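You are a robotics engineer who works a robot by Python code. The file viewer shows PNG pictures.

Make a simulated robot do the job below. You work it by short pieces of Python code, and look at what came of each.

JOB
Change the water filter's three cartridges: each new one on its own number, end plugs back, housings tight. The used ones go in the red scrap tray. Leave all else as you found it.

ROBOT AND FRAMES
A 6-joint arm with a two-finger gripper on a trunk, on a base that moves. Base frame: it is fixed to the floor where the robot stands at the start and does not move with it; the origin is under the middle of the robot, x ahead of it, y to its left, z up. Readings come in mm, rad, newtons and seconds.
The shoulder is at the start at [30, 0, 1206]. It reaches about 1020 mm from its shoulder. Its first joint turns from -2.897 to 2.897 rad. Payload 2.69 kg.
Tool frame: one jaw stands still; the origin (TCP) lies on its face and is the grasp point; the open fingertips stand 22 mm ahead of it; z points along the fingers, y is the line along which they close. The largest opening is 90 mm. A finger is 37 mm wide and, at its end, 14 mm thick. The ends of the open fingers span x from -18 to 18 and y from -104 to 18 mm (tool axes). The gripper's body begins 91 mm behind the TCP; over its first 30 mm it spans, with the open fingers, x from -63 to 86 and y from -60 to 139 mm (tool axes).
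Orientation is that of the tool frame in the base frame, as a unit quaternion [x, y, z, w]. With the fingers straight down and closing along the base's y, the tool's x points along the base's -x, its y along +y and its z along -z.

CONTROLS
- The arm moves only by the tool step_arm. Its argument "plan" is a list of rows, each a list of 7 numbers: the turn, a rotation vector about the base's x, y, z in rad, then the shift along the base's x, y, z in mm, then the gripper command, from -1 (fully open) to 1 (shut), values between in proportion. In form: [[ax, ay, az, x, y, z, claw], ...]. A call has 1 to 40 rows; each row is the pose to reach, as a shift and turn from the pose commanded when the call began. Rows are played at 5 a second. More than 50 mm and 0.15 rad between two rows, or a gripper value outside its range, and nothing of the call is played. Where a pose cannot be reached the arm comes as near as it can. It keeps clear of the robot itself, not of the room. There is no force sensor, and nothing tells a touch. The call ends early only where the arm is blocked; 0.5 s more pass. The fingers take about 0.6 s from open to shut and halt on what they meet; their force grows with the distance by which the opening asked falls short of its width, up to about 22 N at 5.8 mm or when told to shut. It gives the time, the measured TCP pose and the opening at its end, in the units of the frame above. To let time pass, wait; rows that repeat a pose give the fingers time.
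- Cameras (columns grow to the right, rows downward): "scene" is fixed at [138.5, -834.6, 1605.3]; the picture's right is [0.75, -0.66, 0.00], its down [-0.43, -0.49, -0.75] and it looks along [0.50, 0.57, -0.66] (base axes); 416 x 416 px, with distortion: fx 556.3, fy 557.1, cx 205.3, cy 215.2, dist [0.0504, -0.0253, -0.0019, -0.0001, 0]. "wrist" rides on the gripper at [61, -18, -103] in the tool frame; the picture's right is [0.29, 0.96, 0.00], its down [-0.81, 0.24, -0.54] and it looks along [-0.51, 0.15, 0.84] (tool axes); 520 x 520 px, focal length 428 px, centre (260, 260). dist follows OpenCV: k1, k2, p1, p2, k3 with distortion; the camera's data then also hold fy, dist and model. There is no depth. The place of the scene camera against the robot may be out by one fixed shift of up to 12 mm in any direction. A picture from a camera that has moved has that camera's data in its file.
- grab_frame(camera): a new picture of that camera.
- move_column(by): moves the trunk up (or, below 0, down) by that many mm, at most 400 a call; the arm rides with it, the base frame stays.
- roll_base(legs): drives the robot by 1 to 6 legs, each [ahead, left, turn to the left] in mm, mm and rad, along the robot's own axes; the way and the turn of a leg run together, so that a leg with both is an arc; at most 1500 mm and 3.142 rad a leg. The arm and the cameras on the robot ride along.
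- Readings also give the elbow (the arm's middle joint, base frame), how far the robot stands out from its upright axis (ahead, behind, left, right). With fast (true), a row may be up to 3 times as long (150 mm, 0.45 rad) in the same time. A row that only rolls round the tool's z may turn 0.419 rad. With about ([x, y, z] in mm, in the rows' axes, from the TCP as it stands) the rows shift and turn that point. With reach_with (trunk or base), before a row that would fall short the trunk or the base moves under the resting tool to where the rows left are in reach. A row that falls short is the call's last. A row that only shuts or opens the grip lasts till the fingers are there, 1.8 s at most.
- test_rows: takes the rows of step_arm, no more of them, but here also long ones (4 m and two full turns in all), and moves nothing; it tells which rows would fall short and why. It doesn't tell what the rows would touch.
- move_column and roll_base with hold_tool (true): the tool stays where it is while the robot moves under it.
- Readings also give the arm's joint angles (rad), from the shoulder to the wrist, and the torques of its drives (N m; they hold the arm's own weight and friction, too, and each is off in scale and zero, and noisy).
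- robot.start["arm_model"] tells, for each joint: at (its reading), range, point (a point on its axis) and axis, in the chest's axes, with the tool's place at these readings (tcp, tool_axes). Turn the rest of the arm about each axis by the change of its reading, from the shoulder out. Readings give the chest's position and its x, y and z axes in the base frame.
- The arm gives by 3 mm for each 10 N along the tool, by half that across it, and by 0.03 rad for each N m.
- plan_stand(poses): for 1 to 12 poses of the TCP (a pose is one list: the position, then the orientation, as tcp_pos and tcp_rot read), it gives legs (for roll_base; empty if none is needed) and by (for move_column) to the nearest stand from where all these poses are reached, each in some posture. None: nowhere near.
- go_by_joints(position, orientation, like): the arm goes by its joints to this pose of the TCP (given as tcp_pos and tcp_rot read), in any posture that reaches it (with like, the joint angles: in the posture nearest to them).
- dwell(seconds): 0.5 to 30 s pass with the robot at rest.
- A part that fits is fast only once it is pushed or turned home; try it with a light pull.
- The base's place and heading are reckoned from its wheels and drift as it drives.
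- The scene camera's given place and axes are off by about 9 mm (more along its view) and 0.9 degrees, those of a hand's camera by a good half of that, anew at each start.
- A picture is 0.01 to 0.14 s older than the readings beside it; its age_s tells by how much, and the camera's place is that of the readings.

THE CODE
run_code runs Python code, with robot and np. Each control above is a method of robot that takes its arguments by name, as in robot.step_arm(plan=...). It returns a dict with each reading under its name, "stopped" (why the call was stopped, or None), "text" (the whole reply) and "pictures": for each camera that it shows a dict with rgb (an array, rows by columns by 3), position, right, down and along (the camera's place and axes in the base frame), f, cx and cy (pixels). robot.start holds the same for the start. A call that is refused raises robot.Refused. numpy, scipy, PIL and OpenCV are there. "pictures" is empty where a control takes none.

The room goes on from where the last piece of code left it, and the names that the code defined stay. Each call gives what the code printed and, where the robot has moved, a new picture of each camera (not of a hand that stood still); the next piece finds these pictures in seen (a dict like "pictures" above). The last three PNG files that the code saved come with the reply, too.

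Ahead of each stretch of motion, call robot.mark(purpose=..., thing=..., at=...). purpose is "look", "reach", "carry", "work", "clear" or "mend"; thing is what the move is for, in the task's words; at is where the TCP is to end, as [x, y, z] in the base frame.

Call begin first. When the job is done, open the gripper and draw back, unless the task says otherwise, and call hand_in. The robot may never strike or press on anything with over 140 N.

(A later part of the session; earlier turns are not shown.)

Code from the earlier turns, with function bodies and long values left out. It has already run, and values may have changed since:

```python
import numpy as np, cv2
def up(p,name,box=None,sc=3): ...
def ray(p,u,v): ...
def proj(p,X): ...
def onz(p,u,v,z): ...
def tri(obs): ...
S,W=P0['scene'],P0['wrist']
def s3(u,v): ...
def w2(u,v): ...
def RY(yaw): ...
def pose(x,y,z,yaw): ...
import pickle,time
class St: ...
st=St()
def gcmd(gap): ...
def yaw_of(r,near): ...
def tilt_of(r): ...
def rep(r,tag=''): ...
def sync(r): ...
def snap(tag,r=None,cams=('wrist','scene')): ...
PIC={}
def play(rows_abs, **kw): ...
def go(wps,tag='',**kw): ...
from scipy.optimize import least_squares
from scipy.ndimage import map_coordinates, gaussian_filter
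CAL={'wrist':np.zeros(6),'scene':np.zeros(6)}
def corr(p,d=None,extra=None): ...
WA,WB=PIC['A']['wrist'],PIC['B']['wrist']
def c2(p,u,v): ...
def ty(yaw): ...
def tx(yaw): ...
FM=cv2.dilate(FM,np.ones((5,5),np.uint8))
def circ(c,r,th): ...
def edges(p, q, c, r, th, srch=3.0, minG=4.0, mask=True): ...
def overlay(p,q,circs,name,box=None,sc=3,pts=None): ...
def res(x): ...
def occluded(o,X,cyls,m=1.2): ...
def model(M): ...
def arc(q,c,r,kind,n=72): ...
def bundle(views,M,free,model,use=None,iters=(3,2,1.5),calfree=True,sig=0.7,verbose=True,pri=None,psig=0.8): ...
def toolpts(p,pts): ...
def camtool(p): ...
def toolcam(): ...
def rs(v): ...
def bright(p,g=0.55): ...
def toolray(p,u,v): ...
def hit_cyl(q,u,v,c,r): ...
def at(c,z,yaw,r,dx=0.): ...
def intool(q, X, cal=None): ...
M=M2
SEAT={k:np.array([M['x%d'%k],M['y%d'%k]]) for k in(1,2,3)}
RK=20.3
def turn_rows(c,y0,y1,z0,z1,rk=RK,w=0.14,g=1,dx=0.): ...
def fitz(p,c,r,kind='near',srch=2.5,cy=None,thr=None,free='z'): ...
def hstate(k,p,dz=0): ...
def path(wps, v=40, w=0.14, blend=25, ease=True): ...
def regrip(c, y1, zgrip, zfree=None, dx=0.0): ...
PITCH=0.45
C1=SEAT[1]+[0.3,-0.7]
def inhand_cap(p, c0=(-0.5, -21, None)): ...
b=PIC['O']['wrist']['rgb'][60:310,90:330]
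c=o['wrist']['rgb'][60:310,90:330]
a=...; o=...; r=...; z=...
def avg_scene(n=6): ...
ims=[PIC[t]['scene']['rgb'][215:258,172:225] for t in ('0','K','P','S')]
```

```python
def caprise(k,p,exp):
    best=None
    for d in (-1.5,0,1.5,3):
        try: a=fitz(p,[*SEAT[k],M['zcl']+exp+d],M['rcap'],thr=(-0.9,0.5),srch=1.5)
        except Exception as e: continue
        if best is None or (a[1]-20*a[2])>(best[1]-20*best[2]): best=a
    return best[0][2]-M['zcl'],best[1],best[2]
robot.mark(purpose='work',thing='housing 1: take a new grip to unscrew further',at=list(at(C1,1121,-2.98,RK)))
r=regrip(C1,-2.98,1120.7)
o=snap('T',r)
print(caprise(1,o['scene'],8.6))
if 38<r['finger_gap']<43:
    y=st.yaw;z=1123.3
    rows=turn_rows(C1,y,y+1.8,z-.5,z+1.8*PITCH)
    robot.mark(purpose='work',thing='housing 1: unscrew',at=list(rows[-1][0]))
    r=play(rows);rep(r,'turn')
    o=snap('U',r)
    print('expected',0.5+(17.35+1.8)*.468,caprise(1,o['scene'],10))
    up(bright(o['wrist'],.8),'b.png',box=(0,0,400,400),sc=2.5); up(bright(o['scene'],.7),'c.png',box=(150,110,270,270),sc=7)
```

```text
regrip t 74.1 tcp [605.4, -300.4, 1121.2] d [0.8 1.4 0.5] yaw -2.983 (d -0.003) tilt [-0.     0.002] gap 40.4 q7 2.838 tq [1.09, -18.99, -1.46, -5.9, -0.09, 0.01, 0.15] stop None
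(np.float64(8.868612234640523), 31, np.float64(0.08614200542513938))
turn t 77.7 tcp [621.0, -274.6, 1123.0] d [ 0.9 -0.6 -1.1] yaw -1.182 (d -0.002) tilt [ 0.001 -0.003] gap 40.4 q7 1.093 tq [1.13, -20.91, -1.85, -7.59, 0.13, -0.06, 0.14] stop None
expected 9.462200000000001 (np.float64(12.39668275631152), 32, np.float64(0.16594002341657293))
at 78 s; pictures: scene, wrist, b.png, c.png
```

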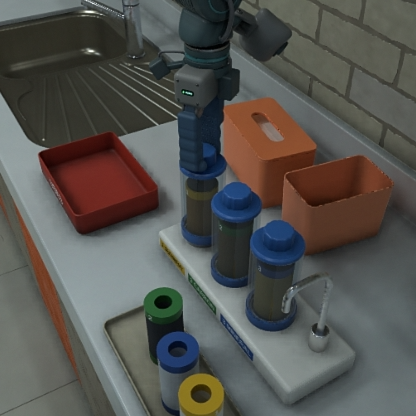

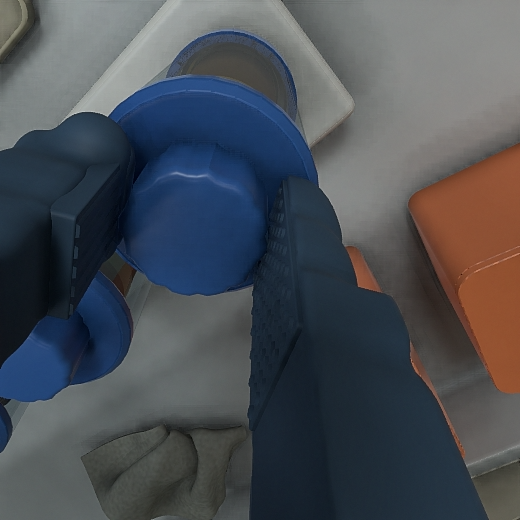

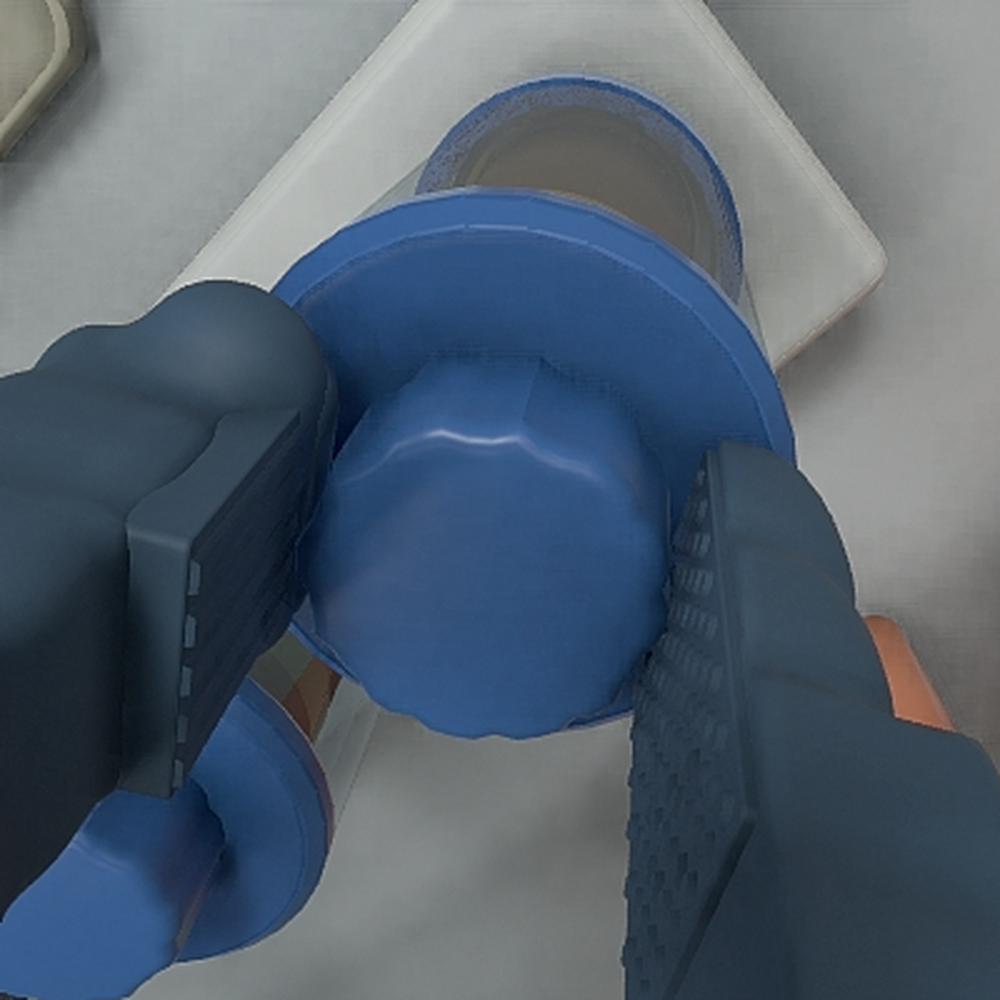

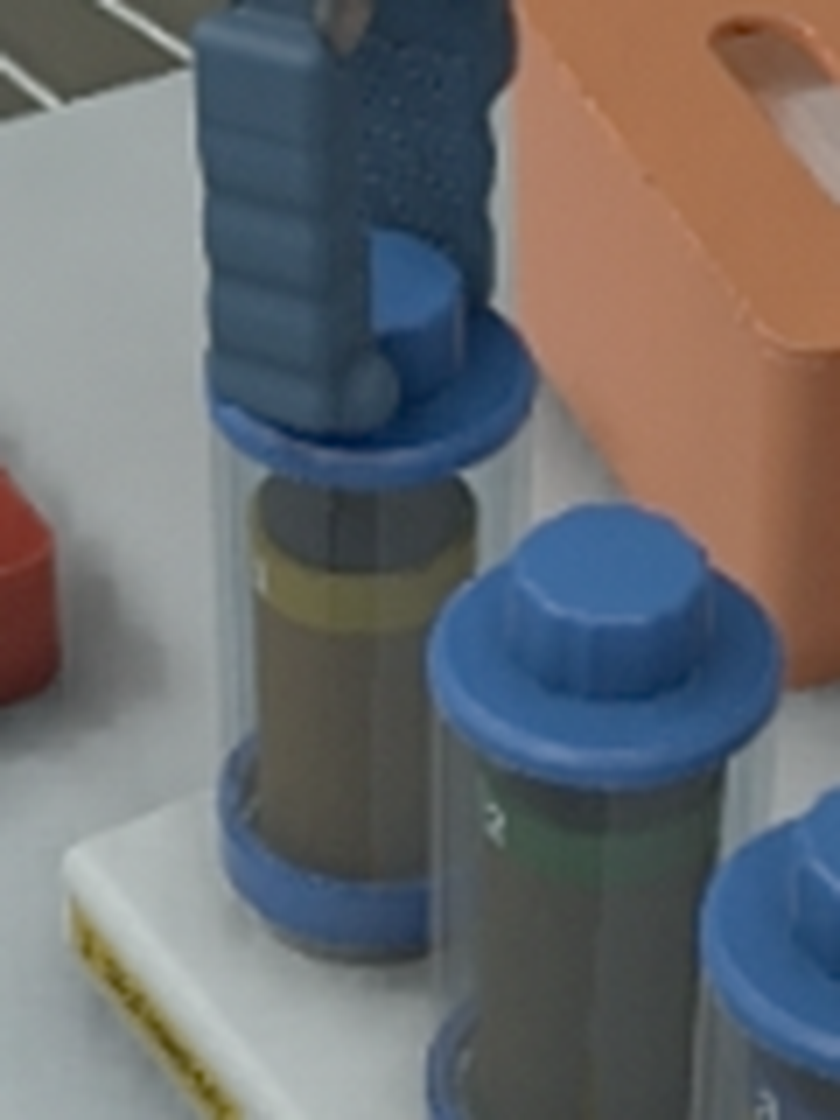

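```python
FM0=FM.copy()
def setmask(gap):
    global FM
    FM=FM0.copy()
    if gap is not None and gap<45:
        cv2.fillPoly(FM,[np.array([(0,145),(55,120),(90,108),(125,125),(139,155),(126,240),(72,322),(45,325),(0,375)],np.int32)],1)
    elif gap is not None and gap<62:
        cv2.fillPoly(FM,[np.array([(0,95),(40,92),(75,115),(88,150),(80,235),(35,315),(0,315)],np.int32)],1)
_edges=edges
def edges(p,*a,**k):
    if p['cam']=='wrist': setmask(p.get('gap'))
    return _edges(p,*a,**k)
def use(p,k):
    if p['tag'] in '0ABCDE': return True
    return not k.endswith('1')
vs=[PIC[t]['wrist'] for t in 'ABCDFHJMOS']+[S]
t0=time.time()
M3,x,qs,D=bundle(vs,M,list(M),model,use=use,psig=0.8,iters=(3,1.5))
print(time.time()-t0)
```

```text
wrist [ 0.003 -0.002 -0.005 -1.367  0.318  1.12 ] [0.001 0.002 0.003 0.486 1.815 2.76 ]
scene [ 0.003 -0.011 -0.    -1.097 -5.203 -2.464] [0.002 0.003 0.003 2.598 3.01  2.942]
{'zc': (np.float64(1019.4), np.float64(3.4)), 'rc': (np.float64(27.0), np.float64(0.1)), 'rh': (np.float64(12.3), np.float64(0.1)), 'zk': (np.float64(1111.0), np.float64(3.3)), 'rk': (np.float64(19.6), np.float64(0.1)), 'rcap': (np.float64(37.3), np.float64(0.1)), 'zr': (np.float64(943.6), np.float64(3.5)), 'rr': (np.float64(38.4), np.float64(0.2)), 'yx': (np.float64(368.0), np.float64(0.9)), 'yy': (np.float64(-551.5), np.float64(0.9)), 'bx': (np.float64(386.2), np.float64(0.7)), 'by': (np.float64(-484.2), np.float64(0.7)), 'gx': (np.float64(419.2), np.float64(0.6)), 'gy': (np.float64(-410.7), np.float64(0.6)), 'x1': (np.float64(600.2), np.float64(0.4)), 'y1': (np.float64(-280.7), np.float64(0.4)), 'x2': (np.float64(584.1), np.float64(0.4)), 'y2': (np.float64(-379.6), np.float64(0.4)), 'x3': (np.float64(567.8), np.float64(0.6)), 'y3': (np.float64(-478.4), np.float64(0.6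)), 'zcl': (np.float64(1081.6), np.float64(3.3)), 'zch': (np.float64(1086.7), np.float64(3.3))}
A wrist [-0.   0.3  1.2]  yo:72/0.13 yh:72/0.05 bo:56/0.07 bh:72/0.07 go:56/0.12 gh:72/0.08 r1:20/0.09 k2:23/0.30 cl2:29/0.20 ch2:10/0.28 r2:30/0.08 r3:10/0.22
B wrist [-0.2  0.  -0.9]  yo:70/0.12 yh:72/0.08 bo:71/0.08 bh:72/0.05 go:70/0.12 gh:72/0.08 k1:23/0.35 cl1:9/0.59 ch1:29/0.13 r1:11/0.18 k2:22/0.31 cl2:20/0.32 ch2:29/0.15 r2:26/0.19 cl3:9/0.24
C wrist [ 0.1 -0.1 -0.6]  k1:22/0.70 cl1:18/0.32 ch1:47/0.12 r1:8/0.67 k2:15/0.73 cl2:13/0.45 ch2:14/0.30 r2:23/0.12 k3:6/0.44 cl3:21/0.22 ch3:11/0.32 r3:14/0.08
D wrist [ 0.5 -0.6  0.4]  k1:19/0.78 cl1:13/0.56 ch1:19/0.19 r1:11/0.47 k2:20/0.73 cl2:16/0.44 r2:16/0.13 cl3:8/0.28 r3:12/0.12
F wrist [ 0.3  0.2 -0. ]  k2:35/0.54 cl2:21/0.27 ch2:22/0.20 cl3:17/0.15
H wrist [ 0.7 -0.1 -0.1]  bo:21/0.08 go:41/0.14 gh:47/0.04 k2:6/0.80 cl2:20/0.33 ch2:12/0.14 r2:22/0.19
J wrist [-0.2 -0.3  0.1]  k2:36/0.52 cl2:25/0.34 ch2:18/0.23 cl3:23/0.23 ch3:6/0.31
M wrist [-0.4  0.4  0. ]  bo:24/0.12 go:40/0.09 gh:48/0.05 k2:6/0.82 cl2:19/0.27 ch2:13/0.12 r2:24/0.24
O wrist [-0.3 -0.3  0.5]  k2:33/0.43 cl2:27/0.37 ch2:21/0.30 cl3:22/0.19 ch3:12/0.42
S wrist [-0.4  0.3 -0.6]  bo:23/0.15 go:39/0.06 gh:49/0.10 k2:9/0.82 cl2:18/0.44 ch2:12/0.41 r2:23/0.42
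0 scene [0. 0. 0.]  yo:56/0.09 yh:72/0.04 bo:70/0.07 bh:72/0.07 go:66/0.10 gh:72/0.13 k1:35/0.15 cl1:28/0.12 ch1:20/0.13 r1:23/0.10 k2:35/0.18 cl2:29/0.16 ch2:20/0.17 r2:26/0.10 k3:33/0.19 cl3:27/0.30 ch3:20/0.13 r3:32/0.13
10.845932483673096
at 78 s; pictures: none, as the robot has not moved
```

```python
M=M3;CAL['wrist'],CAL['scene']=x[:6].copy(),x[6:12].copy();TC=corr(toolcam())
SEAT={k:np.array([M['x%d'%k],M['y%d'%k]]) for k in(1,2,3)}
NEW={1:np.array([M['yx'],M['yy']]),2:np.array([M['gx'],M['gy']]),3:np.array([M['bx'],M['by']])}
def fitset(p,q,c0,parts,free='xyz',srch=(4,2,1.5),cy=None,ret=False,minG=3):
    # parts: (dz, r, kind, angle range or None) sharing the centre c0
    c=np.array(c0,float);idx=['xyz'.index(a) for a in free]
    for sr in srch:
        E=[]
        for dz,r,kind,thr in parts:
            cc=c+[0,0,dz];th=arc(q,cc,r,kind,120)
            if thr is not None:
                d=q['position'][:2]-c[:2];a=(th-np.arctan2(d[1],d[0])+np.pi)%(2*np.pi)-np.pi
                th=th[(a>thr[0])&(a<thr[1])] if thr[0]<thr[1] else th[(a>thr[0])|(a<thr[1])]
            if cy and len(th): th=th[~occluded(q['position'],circ(cc,r,th),cy)]
            if len(th): E.append((dz,r,edges(p,q,cc,r,th,srch=sr,minG=minG)))
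        def rs(v):
            cc=c.copy();cc[idx]=v
            return np.concatenate([((proj(q,circ(cc+[0,0,dz],r,e[:,0]))-e[:,1:3])*e[:,3:5]).sum(1) for dz,r,e in E])
        o=least_squares(rs,c[idx],loss='cauchy',f_scale=0.4);c[idx]=o.x
    if ret: return c,len(o.fun),round(float(np.median(abs(o.fun))),2),np.concatenate([e[:,1:3] for _,_,e in E])
    return c,len(o.fun),round(float(np.median(abs(o.fun))),2)
LH=M['zcl']-M['zr']
def housing_in_hand(p,c0=(-0.8,-21,31)):
    a=fitset(p,TC,c0,[(0,M['rcap'],'near',None),(-29.4,M['rk'],'far',None)],srch=(5,3,2))
    b=fitset(p,TC,a[0]+[0,0,LH],[(0,M['rr'],'near',None)],free='xy',srch=(4,2,1.5))
    return a,b
for t in 'EFGHIJKMNOSTU':
    a,b=housing_in_hand(PIC[t]['wrist']);print(t,a,b, 'tilt',tilt_of(dict(tcp_rot=PIC[t]['wrist']['rot'])))
```

```text
E (array([ -1.38 , -21.227,  31.719]), 59, 0.52) (array([ -2.437, -22.82 , 169.725]), 25, 0.27) tilt [0. 0.]
F (array([ -0.668, -21.586,  31.135]), 63, 0.62) (array([ -1.425, -21.386, 169.141]), 28, 0.27) tilt [ 0.001 -0.001]
G (array([ -0.677, -21.009,  31.456]), 60, 0.44) (array([ -2.494, -21.649, 169.463]), 29, 0.26) tilt [-0.005  0.003]
H (array([ -1.318, -21.106,  31.815]), 59, 0.54) (array([ -2.655, -21.825, 169.821]), 29, 0.1) tilt [-0.005 -0.005]
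I (array([ -0.626, -20.927,  30.783]), 58, 0.61) (array([ -1.639, -22.71 , 168.789]), 26, 0.27) tilt [-0.002 -0.002]
J (array([ -0.475, -20.909,  30.469]), 59, 0.46) (array([ -0.773, -21.335, 168.476]), 28, 0.24) tilt [ 0.003 -0.003]
K (array([ -0.482, -21.15 ,  31.109]), 57, 0.9) (array([ -0.591, -22.145, 169.115]), 27, 0.21) tilt [-0.005  0.007]
M (array([ -0.584, -20.778,  31.044]), 55, 0.61) (array([ -1.538, -22.332, 169.05 ]), 28, 0.1) tilt [-0.014 -0.008]
N (array([ -1.749, -21.045,  32.198]), 62, 0.52) (array([ -2.974, -22.697, 170.204]), 27, 0.38) tilt [-0.002 -0.   ]
O (array([ -1.507, -21.086,  31.72 ]), 57, 0.56) (array([ -1.508, -21.259, 169.726]), 28, 0.25) tilt [ 0.003 -0.006]
S (array([ -1.697, -21.056,  32.333]), 60, 0.5) (array([ -2.269, -23.455, 170.34 ]), 25, 0.28) tilt [-0.005 -0.005]
T (array([ -2.339, -20.905,  30.902]), 66, 0.36) (array([ -3.164, -22.148, 168.909]), 29, 0.36) tilt [-0.     0.002]
U (array([ -1.336, -20.628,  29.815]), 63, 0.54) (array([ -1.363, -21.076, 167.821]), 28, 0.23) tilt [ 0.001 -0.003]
at 78 s; pictures: none, as the robot has not moved
```

```python
for k,p,q in ((1,WA,qs[0]),(2,WA,qs[0]),(3,WA,qs[0]),(2,WB,qs[1])):
    print(k,p['tag'],fitset(p,q,[*NEW[k],908],[(0,27,'near',None)],free='z',srch=(3,1.5)))
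print(fitset(S,corr(S),[*NEW[3],908],[(0,27,'near',(-1.3,-0.1))],free='z',srch=(3,1.5)))
Sc=corr(S)
def s3c(u,v): return (Sc,u/3-.33,v/3-.33)
def cq(i,u,v): return (qs[i],u/2-.25,v/2-.25)
print('beige tray rim corner',tri([s3c(314,972),cq(0,800,66),cq(1,224,170),cq(2,364,600)]))
print('counter edge',[onz(*cq(1,*a),905).round() for a in((160,0),(298,1040))],[onz(*s3c(*a),905).round() for a in((0,480),(380,1248))])
print('base bottom corners',[onz(*s3c(*a),905).round() for a in((482,735),(866,1215))])
print('red tray bottom',[onz(*s3c(*a),905).round() for a in((245,702),(476,617))])
for z in (945,950,955): print(z,'red rim',[onz(*s3c(*q),z).round() for q in((115,462),(335,394),(474,566),(228,648))])
WG=corr(PIC['G']['wrist']);WK=corr(PIC['K']['wrist'])
print('red rim corner',tri([s3c(471,563),(WG,372,266)]),tri([s3c(222,645),(WK,518,250)]))
print('tap top', onz(*s3c(975,822),1080),onz(*s3c(975,822),1100),onz(*s3c(959,990),975),onz(*s3c(953,1035),943))
```

```text
1 A (array([ 367.994, -551.51 ,  904.614]), 42, 0.05)
2 A (array([ 419.222, -410.664,  905.072]), 49, 0.06)
3 A (array([ 386.238, -484.183,  905.128]), 42, 0.06)
2 B (array([ 419.222, -410.664,  904.377]), 50, 0.12)
(array([ 386.238, -484.183,  905.09 ]), 7, 0.03)
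beige tray rim corner (array([ 374.342, -309.153,  912.856]), [0.8, 1.5, 1.5, 0.7])
counter edge [array([ 364., -237.,  905.]), array([  189., -1102.,   905.])] [array([450., 225., 905.]), array([ 314., -457.,  905.])]
base bottom corners [array([ 552., -219.,  905.]), array([ 493., -590.,  905.])]
red tray bottom [array([459., -98., 905.]), array([ 617., -127.,  905.])]
945 red rim [array([502., 133., 945.]), array([667., 107., 945.]), array([ 620., -125.,  945.]), array([459., -91., 945.])]
950 red rim [array([500., 126., 950.]), array([663., 100., 950.]), array([ 617., -130.,  950.]), array([456., -97., 950.])]
955 red rim [array([497., 119., 955.]), array([659.,  93., 955.]), array([ 613., -135.,  955.]), array([ 454., -102.,  955.])]
red rim corner (array([ 617.329, -127.5  ,  950.091]), [1.0, 1.0]) (array([457.76 , -86.371, 943.545]), [1.3, 1.3])
tap top [ 577.511 -554.474 1080.   ] [ 560.978 -564.957 1100.   ] [ 575.577 -564.269  975.   ] [ 574.892 -566.304  943.   ]
at 78 s; pictures: none, as the robot has not moved
```

```python
RK=20.9
YW=-1.735   # closing across the row of housings
PARK=np.array([458.,-213.])
y=st.yaw
a0=at(SEAT[1],1135,y,20.8,dx=-1.3)+[-0.4,0.3,0]
pk=at(PARK,1070.5,YW,20.8,dx=-1.3)
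robot.mark(purpose='carry',thing='housing 1: lift it off and stand it on the counter',at=list(pk))
r=go([(a0,y,1),(np.r_[a0[:2],1285],y,1),(np.r_[pk[:2]+[15,-8],1265],YW,1),(np.r_[pk[:2],1130],YW,1),(pk,YW,1)],'park',v=32,blend=[4,24,50,25])
o=snap('V',r)
print(housing_in_hand(o['wrist']))
print(fitset(o['scene'],corr(o['scene']),[*PARK,903],[(0,M['rr'],'near',None),(LH,M['rcap'],'near',None)],free='xy'))
up(bright(o['scene'],.7),'a.png',box=(165,140,245,260),sc=10);up(bright(o['scene'],.7),'b.png',box=(60,110,180,290),sc=6)
```

```text
park t 81.5 tcp [477.4, -215.5, 1069.6] d [-1.3 -0.4 -0.9] yaw -1.732 (d 0.003) tilt [0. 0.] gap 40.4 q7 1.74 tq [-0.13, -16.8, -1.57, -5.5, 0.14, 0.07, 0.26] stop None
((array([ -2.287, -20.84 ,  30.925]), 65, 0.39), (array([ -1.571, -21.525, 168.931]), 22, 0.17))
(array([ 456.791, -212.53 ,  903.   ]), 85, 0.06)
at 81 s; pictures: scene, wrist, a.png, b.png
```

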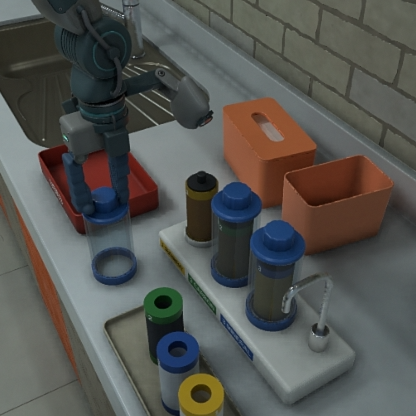

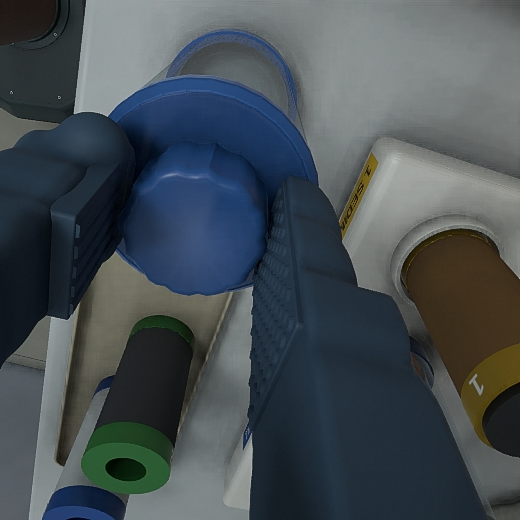

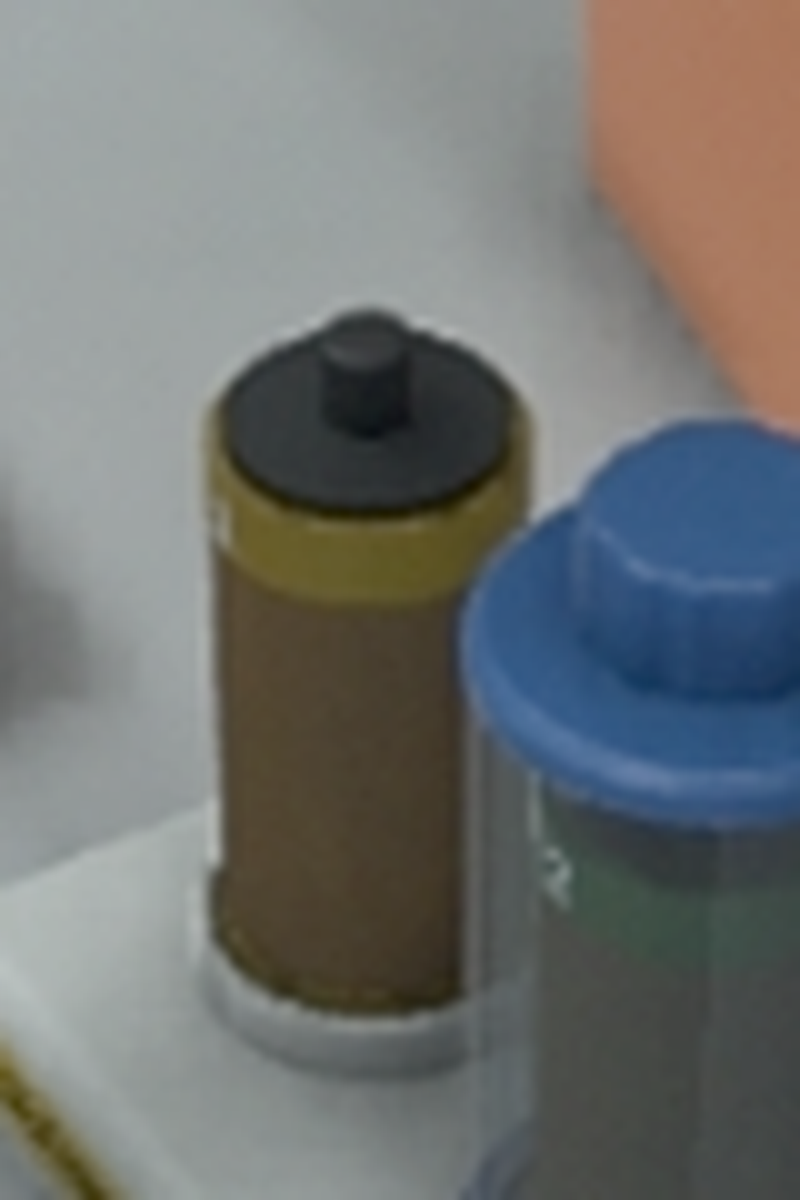

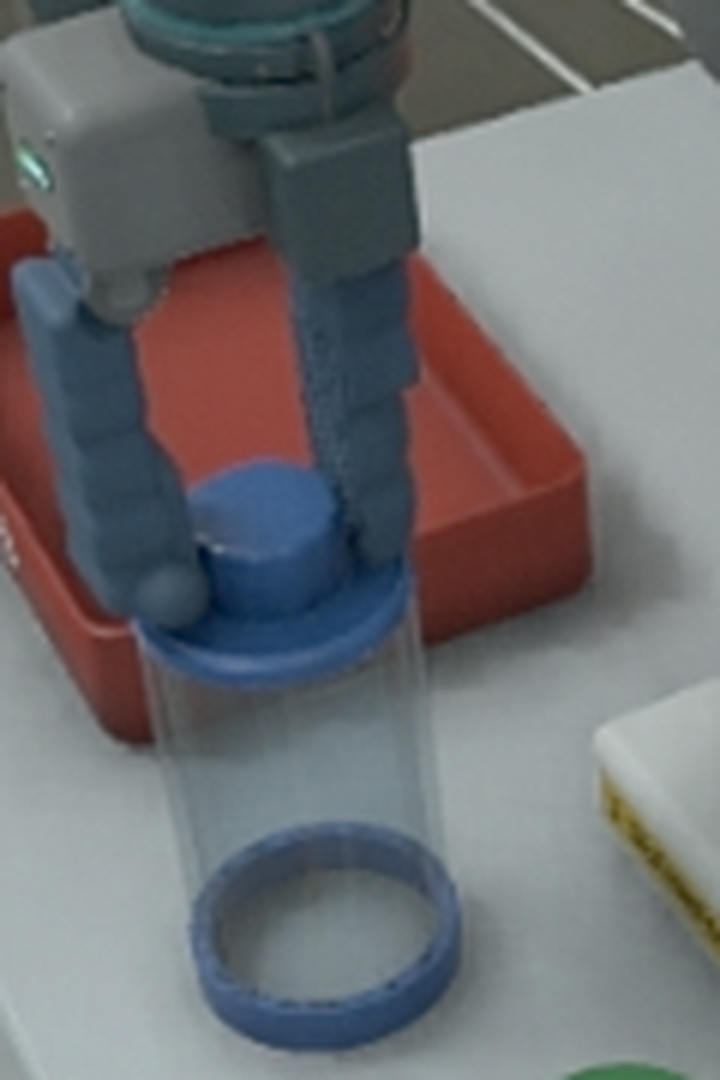

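```python
pS=avg_scene(8)
def sphere_fit(p,c0,r0,angs):
    # silhouette of the fingertip's ball in a wrist picture, tool frame
    im=gaussian_filter(p['rgb'].astype(float),(0.7,0.7,0));pts=[]
    for a in angs:
        n=np.array([np.cos(a),np.sin(a)]);ks=np.arange(r0-8,r0+8,.25)
        pr=np.stack([map_coordinates(im[...,ch],[c0[1]+ks*n[1],c0[0]+ks*n[0]],order=1) for ch in range(3)],1)
        g=np.linalg.norm(pr[4:]-pr[:-4],axis=1);pts.append(c0+ks[2:-2][np.argmax(g)]*n)
    ds=np.array([ray(TC,*q)[1] for q in pts])
    o=least_squares(lambda v:np.arccos(ds@(v[:3]/np.linalg.norm(v[:3])))-v[3],np.r_[ray(TC,*c0)[1],0.09],loss='cauchy',f_scale=0.001)
    return o.x[:3]/np.linalg.norm(o.x[:3]),o.x[3],np.abs(o.fun).max()*428,pts
for t,c0,r0 in (('V',(90,155),42),('O',(90,155),42),('D',(32,143),46)):
    p=PIC[t]['wrist'];d,al,e,pts=sphere_fit(p,np.array(c0,float),r0,np.radians(np.arange(-125,-15,6)))
    print(t,p['gap'],al,e,[(rb,(TC['position']+d*rb/np.sin(al)).round(1)) for rb in(8.5,9,9.5,10)])
overlay(bright(PIC['V']['wrist']),TC,[],'a.png',box=(0,90,170,340),sc=4,pts=sphere_fit(PIC['V']['wrist'],np.array((90,155.)),42,np.radians(np.arange(-125,-15,6)))[3])
Sc=corr(pS)
ZO=943.6+114.5
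overlay(bright(pS,.5),Sc,[((*SEAT[1],ZO),27),((*SEAT[1],ZO+3),24),((*SEAT[1],ZO+18),7)],'b.png',box=(180,165,225,210),sc=22)
```

```text
V 40.4 0.07782348180119483 1.1854426369727764 [(8.5, array([ 18. , -48. ,  -5.1])), (9, array([ 15.6, -49.7,   0.6])), (9.5, array([ 13.2, -51.4,   6.3])), (10, array([ 10.7, -53. ,  12. ]))]
O 40.6 0.07697013628924726 6.1835461182680165 [(8.5, array([ 17.7, -48.4,  -4. ])), (9, array([ 15.2, -50. ,   1.8])), (9.5, array([ 12.7, -51.7,   7.5])), (10, array([ 10.3, -53.4,  13.3]))]
D 54.3 0.07484557647339997 0.42808144726172104 [(8.5, array([ 17.4, -60.4,  -4.8])), (9, array([ 15. , -62.8,   1. ])), (9.5, array([ 12.5, -65.1,   6.7])), (10, array([ 10. , -67.5,  12.4]))]
at 81 s; pictures: a.png, b.png
```

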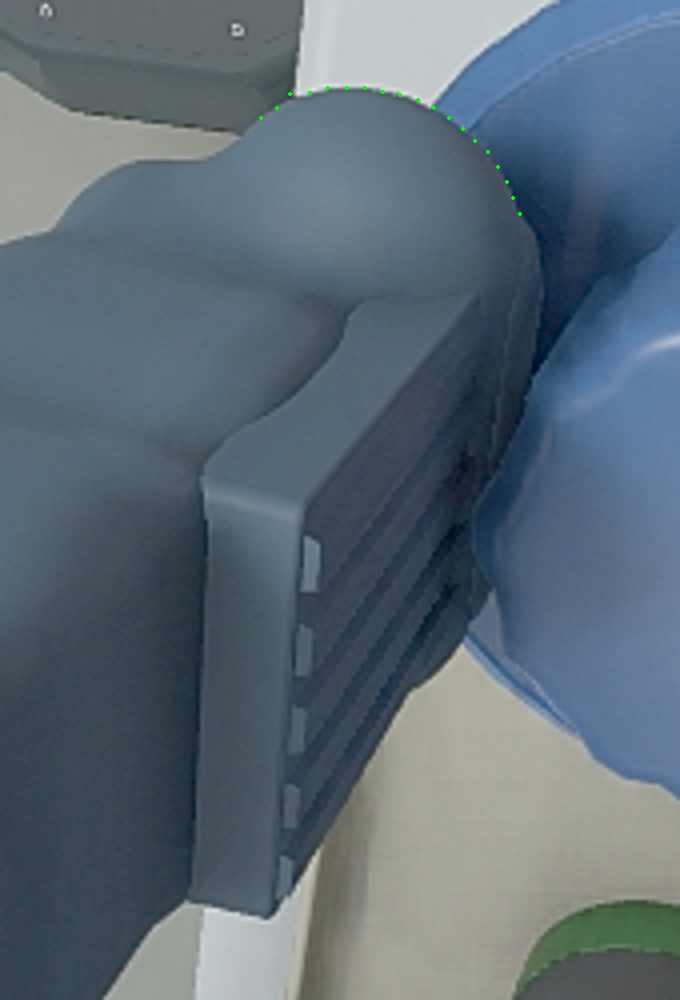

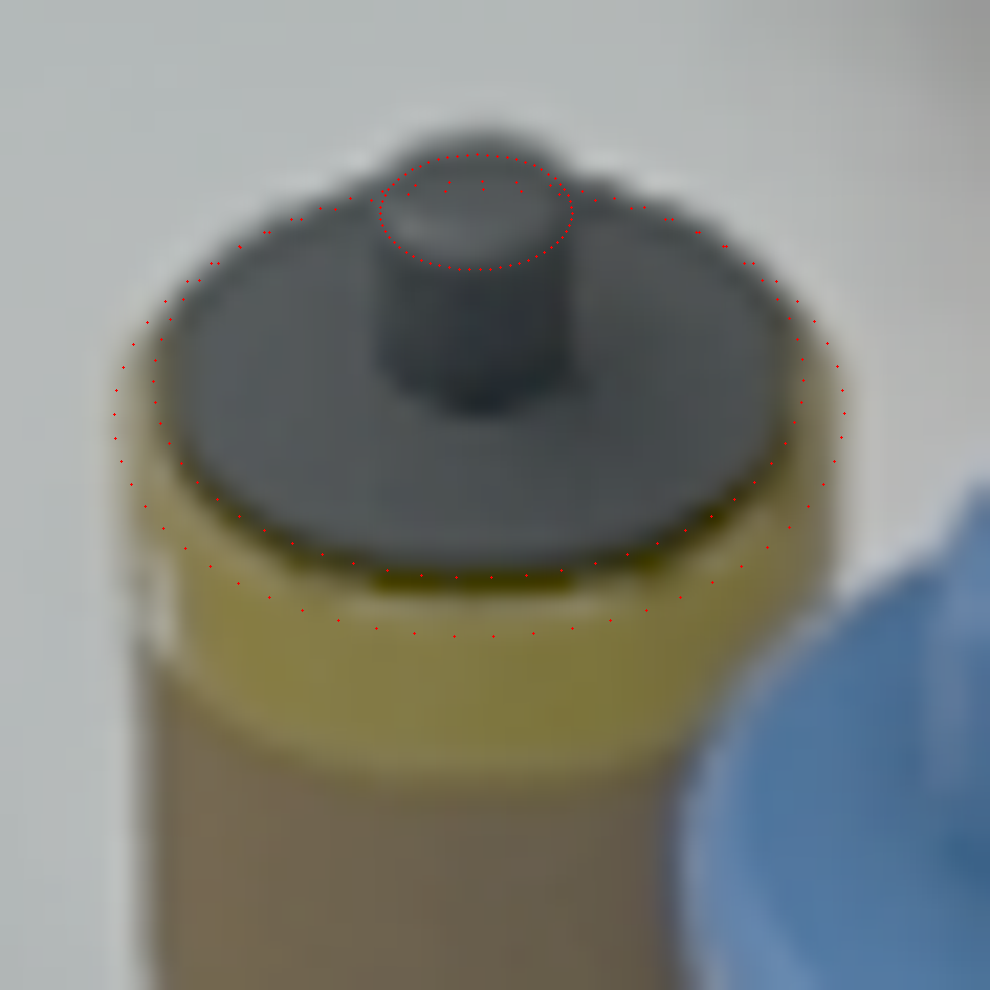

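```python
print(fitset(pS,Sc,[*SEAT[1],ZO+3],[(0,24,'all',None)],free='xy',srch=(1.5,1)))
RC=27.3
y=st.yaw;p0=st.pos.copy()
robot.mark(purpose='clear',thing='housing 1',at=list(p0+ty(y)*3+[0,0,45]))
pg=at(SEAT[1],1052,YW,RC)
play([(p0+[0,0,-0.5],y,gcmd(68)),(p0+ty(y)*2,y,gcmd(68))])
robot.mark(purpose='reach',thing='used cartridge 1',at=list(pg))
r=go([(p0+ty(y)*4+[0,0,55],y,gcmd(68)),(at(SEAT[1],1128,YW,33),YW,gcmd(68)),(at(SEAT[1],1058,YW,31),YW,gcmd(68)),(at(SEAT[1],1052,YW,RC+1),YW,gcmd(68))],'cart',v=32,blend=[22,18,4])
o=snap('W',r)
up(bright(o['wrist'],.8),'b.png',box=(0,0,400,400),sc=2.5); up(bright(o['scene'],.7),'c.png',box=(60,110,270,290),sc=5)
```

```text
(array([ 597.996, -281.543, 1061.1  ]), 68, 0.3)
cart t 85.4 tcp [627.7, -286.7, 1052.5] d [-0.5 -1.4  0.5] yaw -1.731 (d 0.004) tilt [0. 0.] gap 67.5 q7 1.62 tq [0.89, -21.86, -1.73, -6.49, 0.11, 0.02, 0.13] stop None
at 85 s; pictures: scene, wrist, b.png, c.png
```

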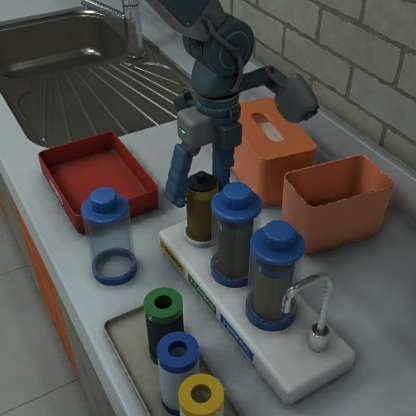

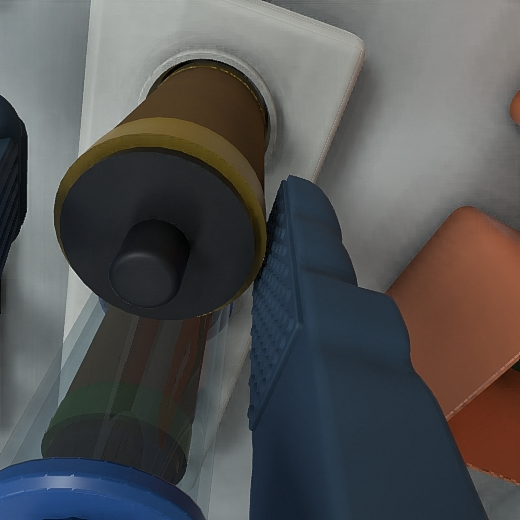

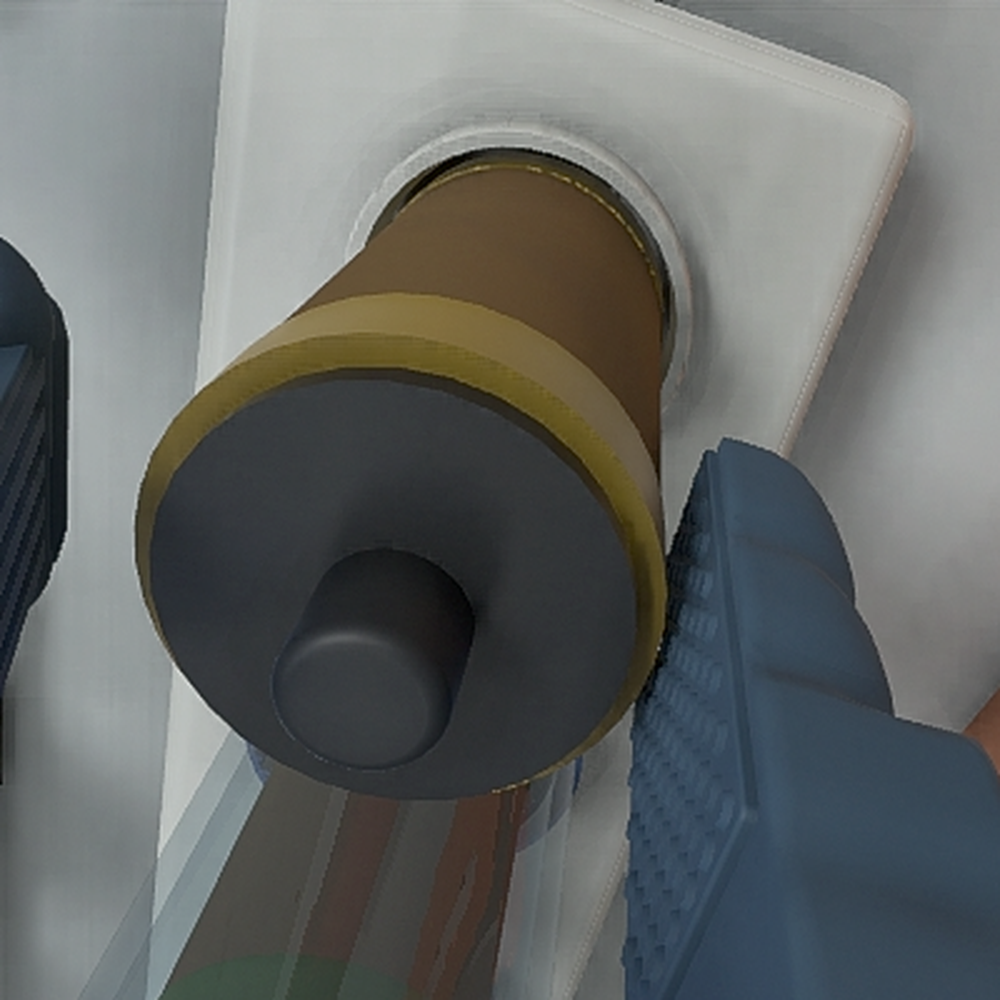

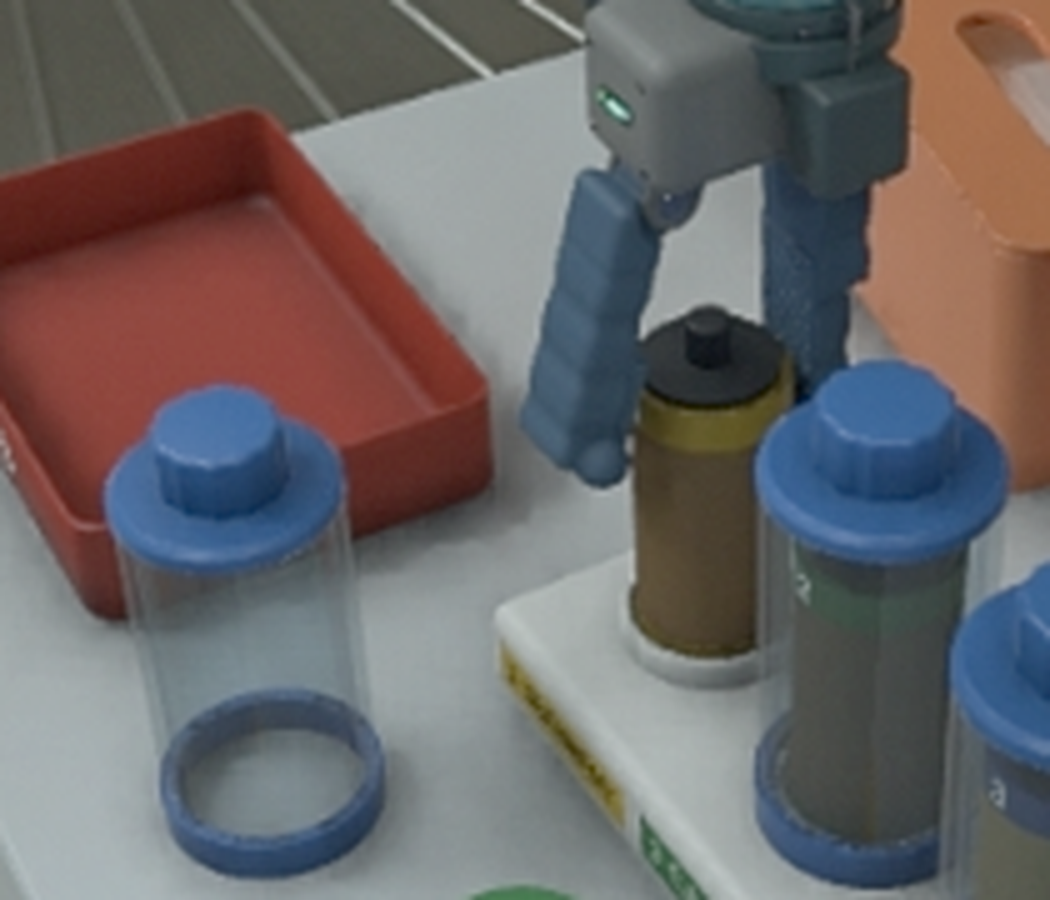

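```python
WW=PIC['W']['wrist']
def fitcirc(p,q,c0,r0,kind='all',free='xyzr',thr=None,srch=(4,2,1.2),minG=2.5,cy=None):
    v0=np.r_[c0,r0].astype(float);idx=['xyzr'.index(a) for a in free]
    for sr in srch:
        th=arc(q,v0[:3],v0[3],kind,120)
        if thr is not None:
            d=q['position'][:2]-v0[:2];a=(th-np.arctan2(d[1],d[0])+np.pi)%(2*np.pi)-np.pi
            th=th[(a>thr[0])&(a<thr[1])] if thr[0]<thr[1] else th[(a>thr[0])|(a<thr[1])]
        if cy: th=th[~occluded(q['position'],circ(v0[:3],v0[3],th),cy)]
        e=edges(p,q,v0[:3],v0[3],th,srch=sr,minG=minG)
        def rs(v):
            w=v0.copy();w[idx]=v;return ((proj(q,circ(w[:3],w[3],e[:,0]))-e[:,1:3])*e[:,3:5]).sum(1)
        o=least_squares(rs,v0[idx],loss='cauchy',f_scale=0.4);v0[idx]=o.x
    return v0,len(e),round(float(np.median(abs(o.fun))),2)
def fitpts(q,pts,c0,r0,free):
    v0=np.r_[c0,r0].astype(float);idx=['xyzr'.index(a) for a in free]
    def rs(v):
        w=v0.copy();w[idx]=v;return [np.linalg.norm(onz(q,*a,w[2])[:2]-w[:2])-w[3] for a in pts]
    o=least_squares(rs,v0[idx]);v0[idx]=o.x;return v0,np.round(o.fun,2)
f=lambda L:[(a/2.5-.3,b/2.5-.3) for a,b in L]
top,_=fitpts(TC,f([(136,530),(200,393),(370,334),(550,380),(665,590),(600,738),(500,792),(150,615)]),(0,-28,-6),27,'xyz');print('top',top,_)
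print('top edge fit',fitcirc(WW,TC,top[:3],27,free='xyz',srch=(2,1.2)))
fl=fitpts(TC,f([(150,560),(215,432),(370,380),(540,435),(636,610),(560,760),(420,799),(250,750)]),(0,-28,-9),24,'xyz');print('flange top',fl)
print('flange low',fitpts(TC,f([(215,424),(370,367),(540,421)]),fl[0][:3],24,'z'))
print('peg foot',fitpts(TC,f([(330,570),(385,548),(440,565),(473,615)]),fl[0][:3],7,'r'))
print('peg top',fitpts(TC,f([(273,690),(300,748),(365,770),(430,745),(451,695)]),fl[0][:3]-[0,0,16],7,'xyz'))
print('band low',fitpts(TC,f([(300,315),(400,293),(520,325),(610,405)]),top[:3]+[0,0,13],27,'z'))
for z in (96,98,100):
    print(z,'collar in',fitpts(TC,f([(405,190),(450,158),(510,147),(600,175),(655,235),(677,310)]),(0,-28,z),29,'xyr')[0],'out',fitpts(TC,f([(350,250),(400,168),(510,128),(620,165),(680,250),(692,320)]),(0,-28,z),33,'xyr')[0],'cart',fitpts(TC,f([(420,195),(470,170),(520,165),(590,190),(640,245),(660,295)]),(0,-28,z),27,'xyr')[0])
```

```text
top [  0.442 -28.514  -6.076  27.   ] [-0.07 -0.13 -0.27  0.63 -0.33 -0.23  0.28  0.09]
top edge fit (array([  0.183, -28.685,  -5.982,  27.   ]), 90, 0.18)
flange top (array([  0.305, -28.645, -10.207,  24.   ]), array([-0.17, -0.33, -0.02,  0.4 , -0.07, -0.14, -0.34,  0.62]))
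flange low (array([  0.305, -28.645,  -6.317,  24.   ]), array([ 0.06, -0.1 ,  0.09]))
peg foot (array([  0.305, -28.645, -10.207,   7.631]), array([ 0.09, -0.1 , -0.05,  0.06]))
peg top (array([  6.563, -27.818, -33.125,   7.   ]), array([-0.25,  0.3 ,  0.01, -0.33,  0.23]))
band low (array([  0.442, -28.514,   5.711,  27.   ]), array([ 0.1 ,  0.42,  0.14, -0.64]))
96 collar in [  1.293 -27.891  96.     28.703] out [  1.449 -27.983  96.     31.551] cart [  0.398 -28.321  96.     26.641]
98 collar in [  0.705 -27.973  98.     28.993] out [  0.863 -28.067  98.     31.869] cart [ -0.199 -28.408  98.     26.91 ]
100 collar in [  0.118 -28.056 100.     29.283] out [  0.277 -28.15  100.     32.188] cart [ -0.795 -28.495 100.     27.179]
at 85 s; pictures: none, as the robot has not moved
```

```python
print('peg top',fitpts(TC,f([(273,690),(300,748),(365,770),(430,745),(451,695)]),fl[0][:3]-[0,0,16],7,'zr'))
p=st.pos-ty(YW)*1.3
r=play([(p,YW,gcmd(58)),(p,YW,1),(p,YW,1)]);rep(r,'grip')
o=snap('X',r)
def cart_in_hand(p,c0=(0,-27.3,-6),bottom=True):
    a=fitcirc(p,TC,c0,27,free='xyz',thr=(-1.3,1.3),srch=(4,2,1.2))
    return a
print(cart_in_hand(o['wrist']))
if 50<r['finger_gap']<57:
    robot.mark(purpose='carry',thing='used cartridge 1 to the red scrap tray',at=[610,-60,1015])
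    r=play([(p+[0,0,3],YW,1),(p+[0,0,7],YW,1)]);rep(r,'lift')
    o=snap('Y',r);print(cart_in_hand(o['wrist']))
up(bright(o['wrist'],.8),'b.png',box=(0,0,400,400),sc=2.5); up(bright(o['scene'],.7),'c.png',box=(150,110,270,270),sc=7)
```

```text
peg top (array([  0.305, -28.645, -25.107,   7.746]), array([-0.12,  0.37, -0.06, -0.45,  0.26]))
grip t 86.4 tcp [626.6, -285.9, 1051.6] d [-0.3 -0.8 -0.4] yaw -1.732 (d 0.003) tilt [0.002 0.001] gap 54.1 q7 1.618 tq [1.23, -19.85, -1.76, -6.61, 0.01, 0.12, 0.18] stop None
(array([ -0.197, -27.297,  -6.467,  27.   ]), 34, 0.17)
lift t 87.3 tcp [627.6, -285.9, 1058.0] d [ 0.7 -0.8 -1. ] yaw -1.731 (d 0.004) tilt [0. 0.] gap 54.1 q7 1.62 tq [0.92, -21.68, -1.38, -7.49, 0.12, -0.13, 0.16] stop None
(array([ -0.172, -27.289,  -6.545,  27.   ]), 34, 0.15)
at 87 s; pictures: scene, wrist, b.png, c.png
```

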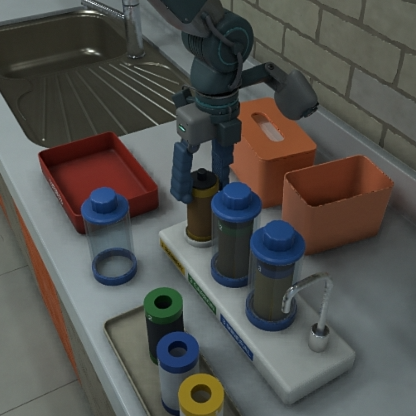

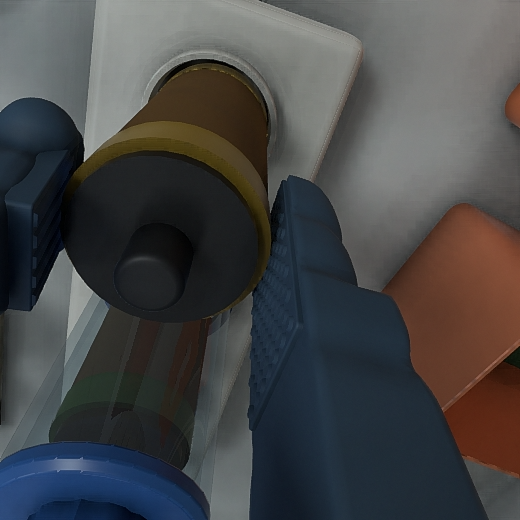

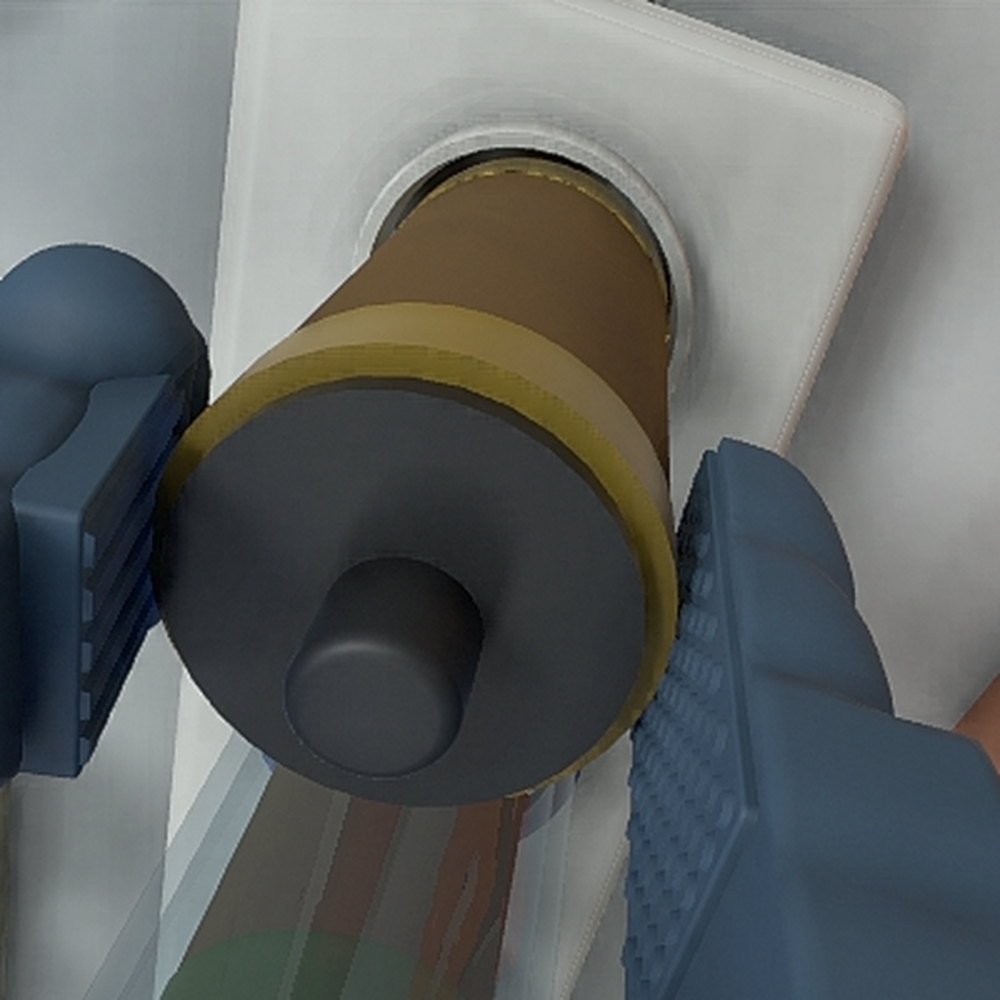

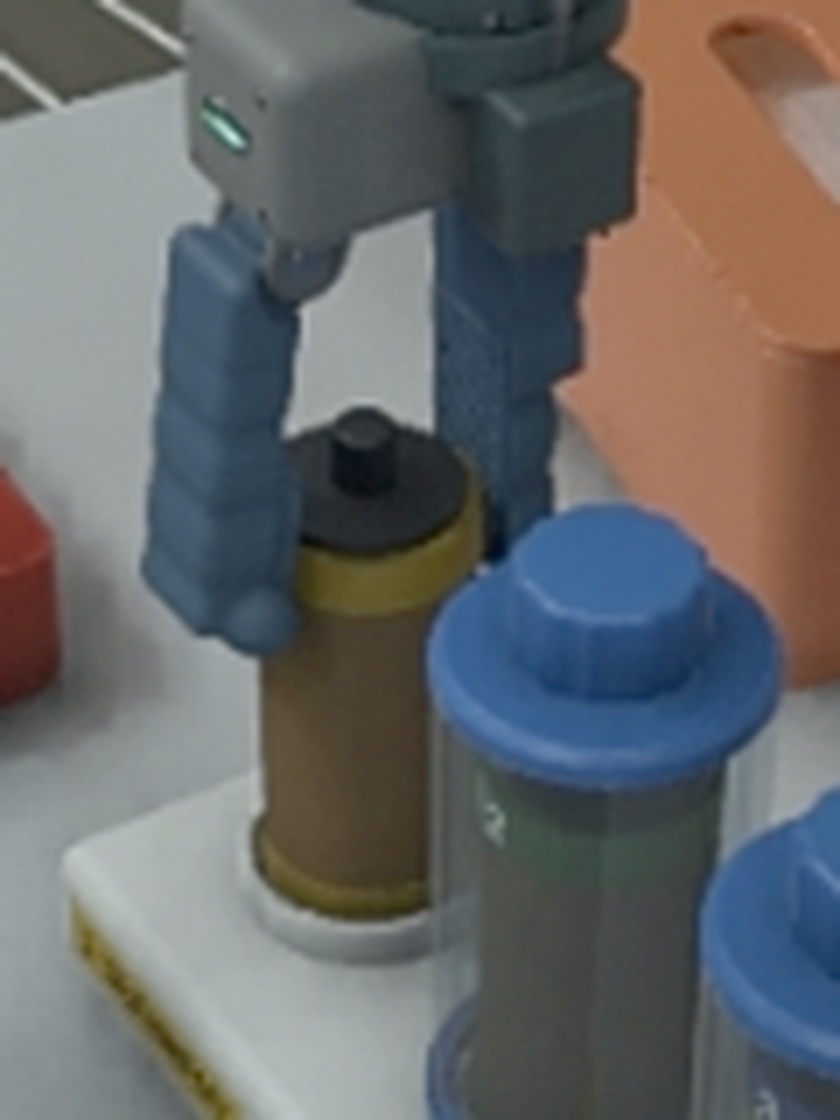

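```python
r=go([(st.pos+[0,0,45],YW,1)],'up',v=25)
o=snap('Z',r)
up(bright(o['scene'],.7),'c.png',box=(150,130,270,270),sc=7)
```

```text
up t 88.3 tcp [627.5, -283.8, 1104.4] d [0.6 1.3 0.4] yaw -1.731 (d 0.004) tilt [0.002 0.001] gap 54.1 q7 1.621 tq [0.21, -21.18, -2.03, -7.68, 0.11, 0.06, 0.23] stop None
at 88 s; pictures: scene, wrist, c.png
```

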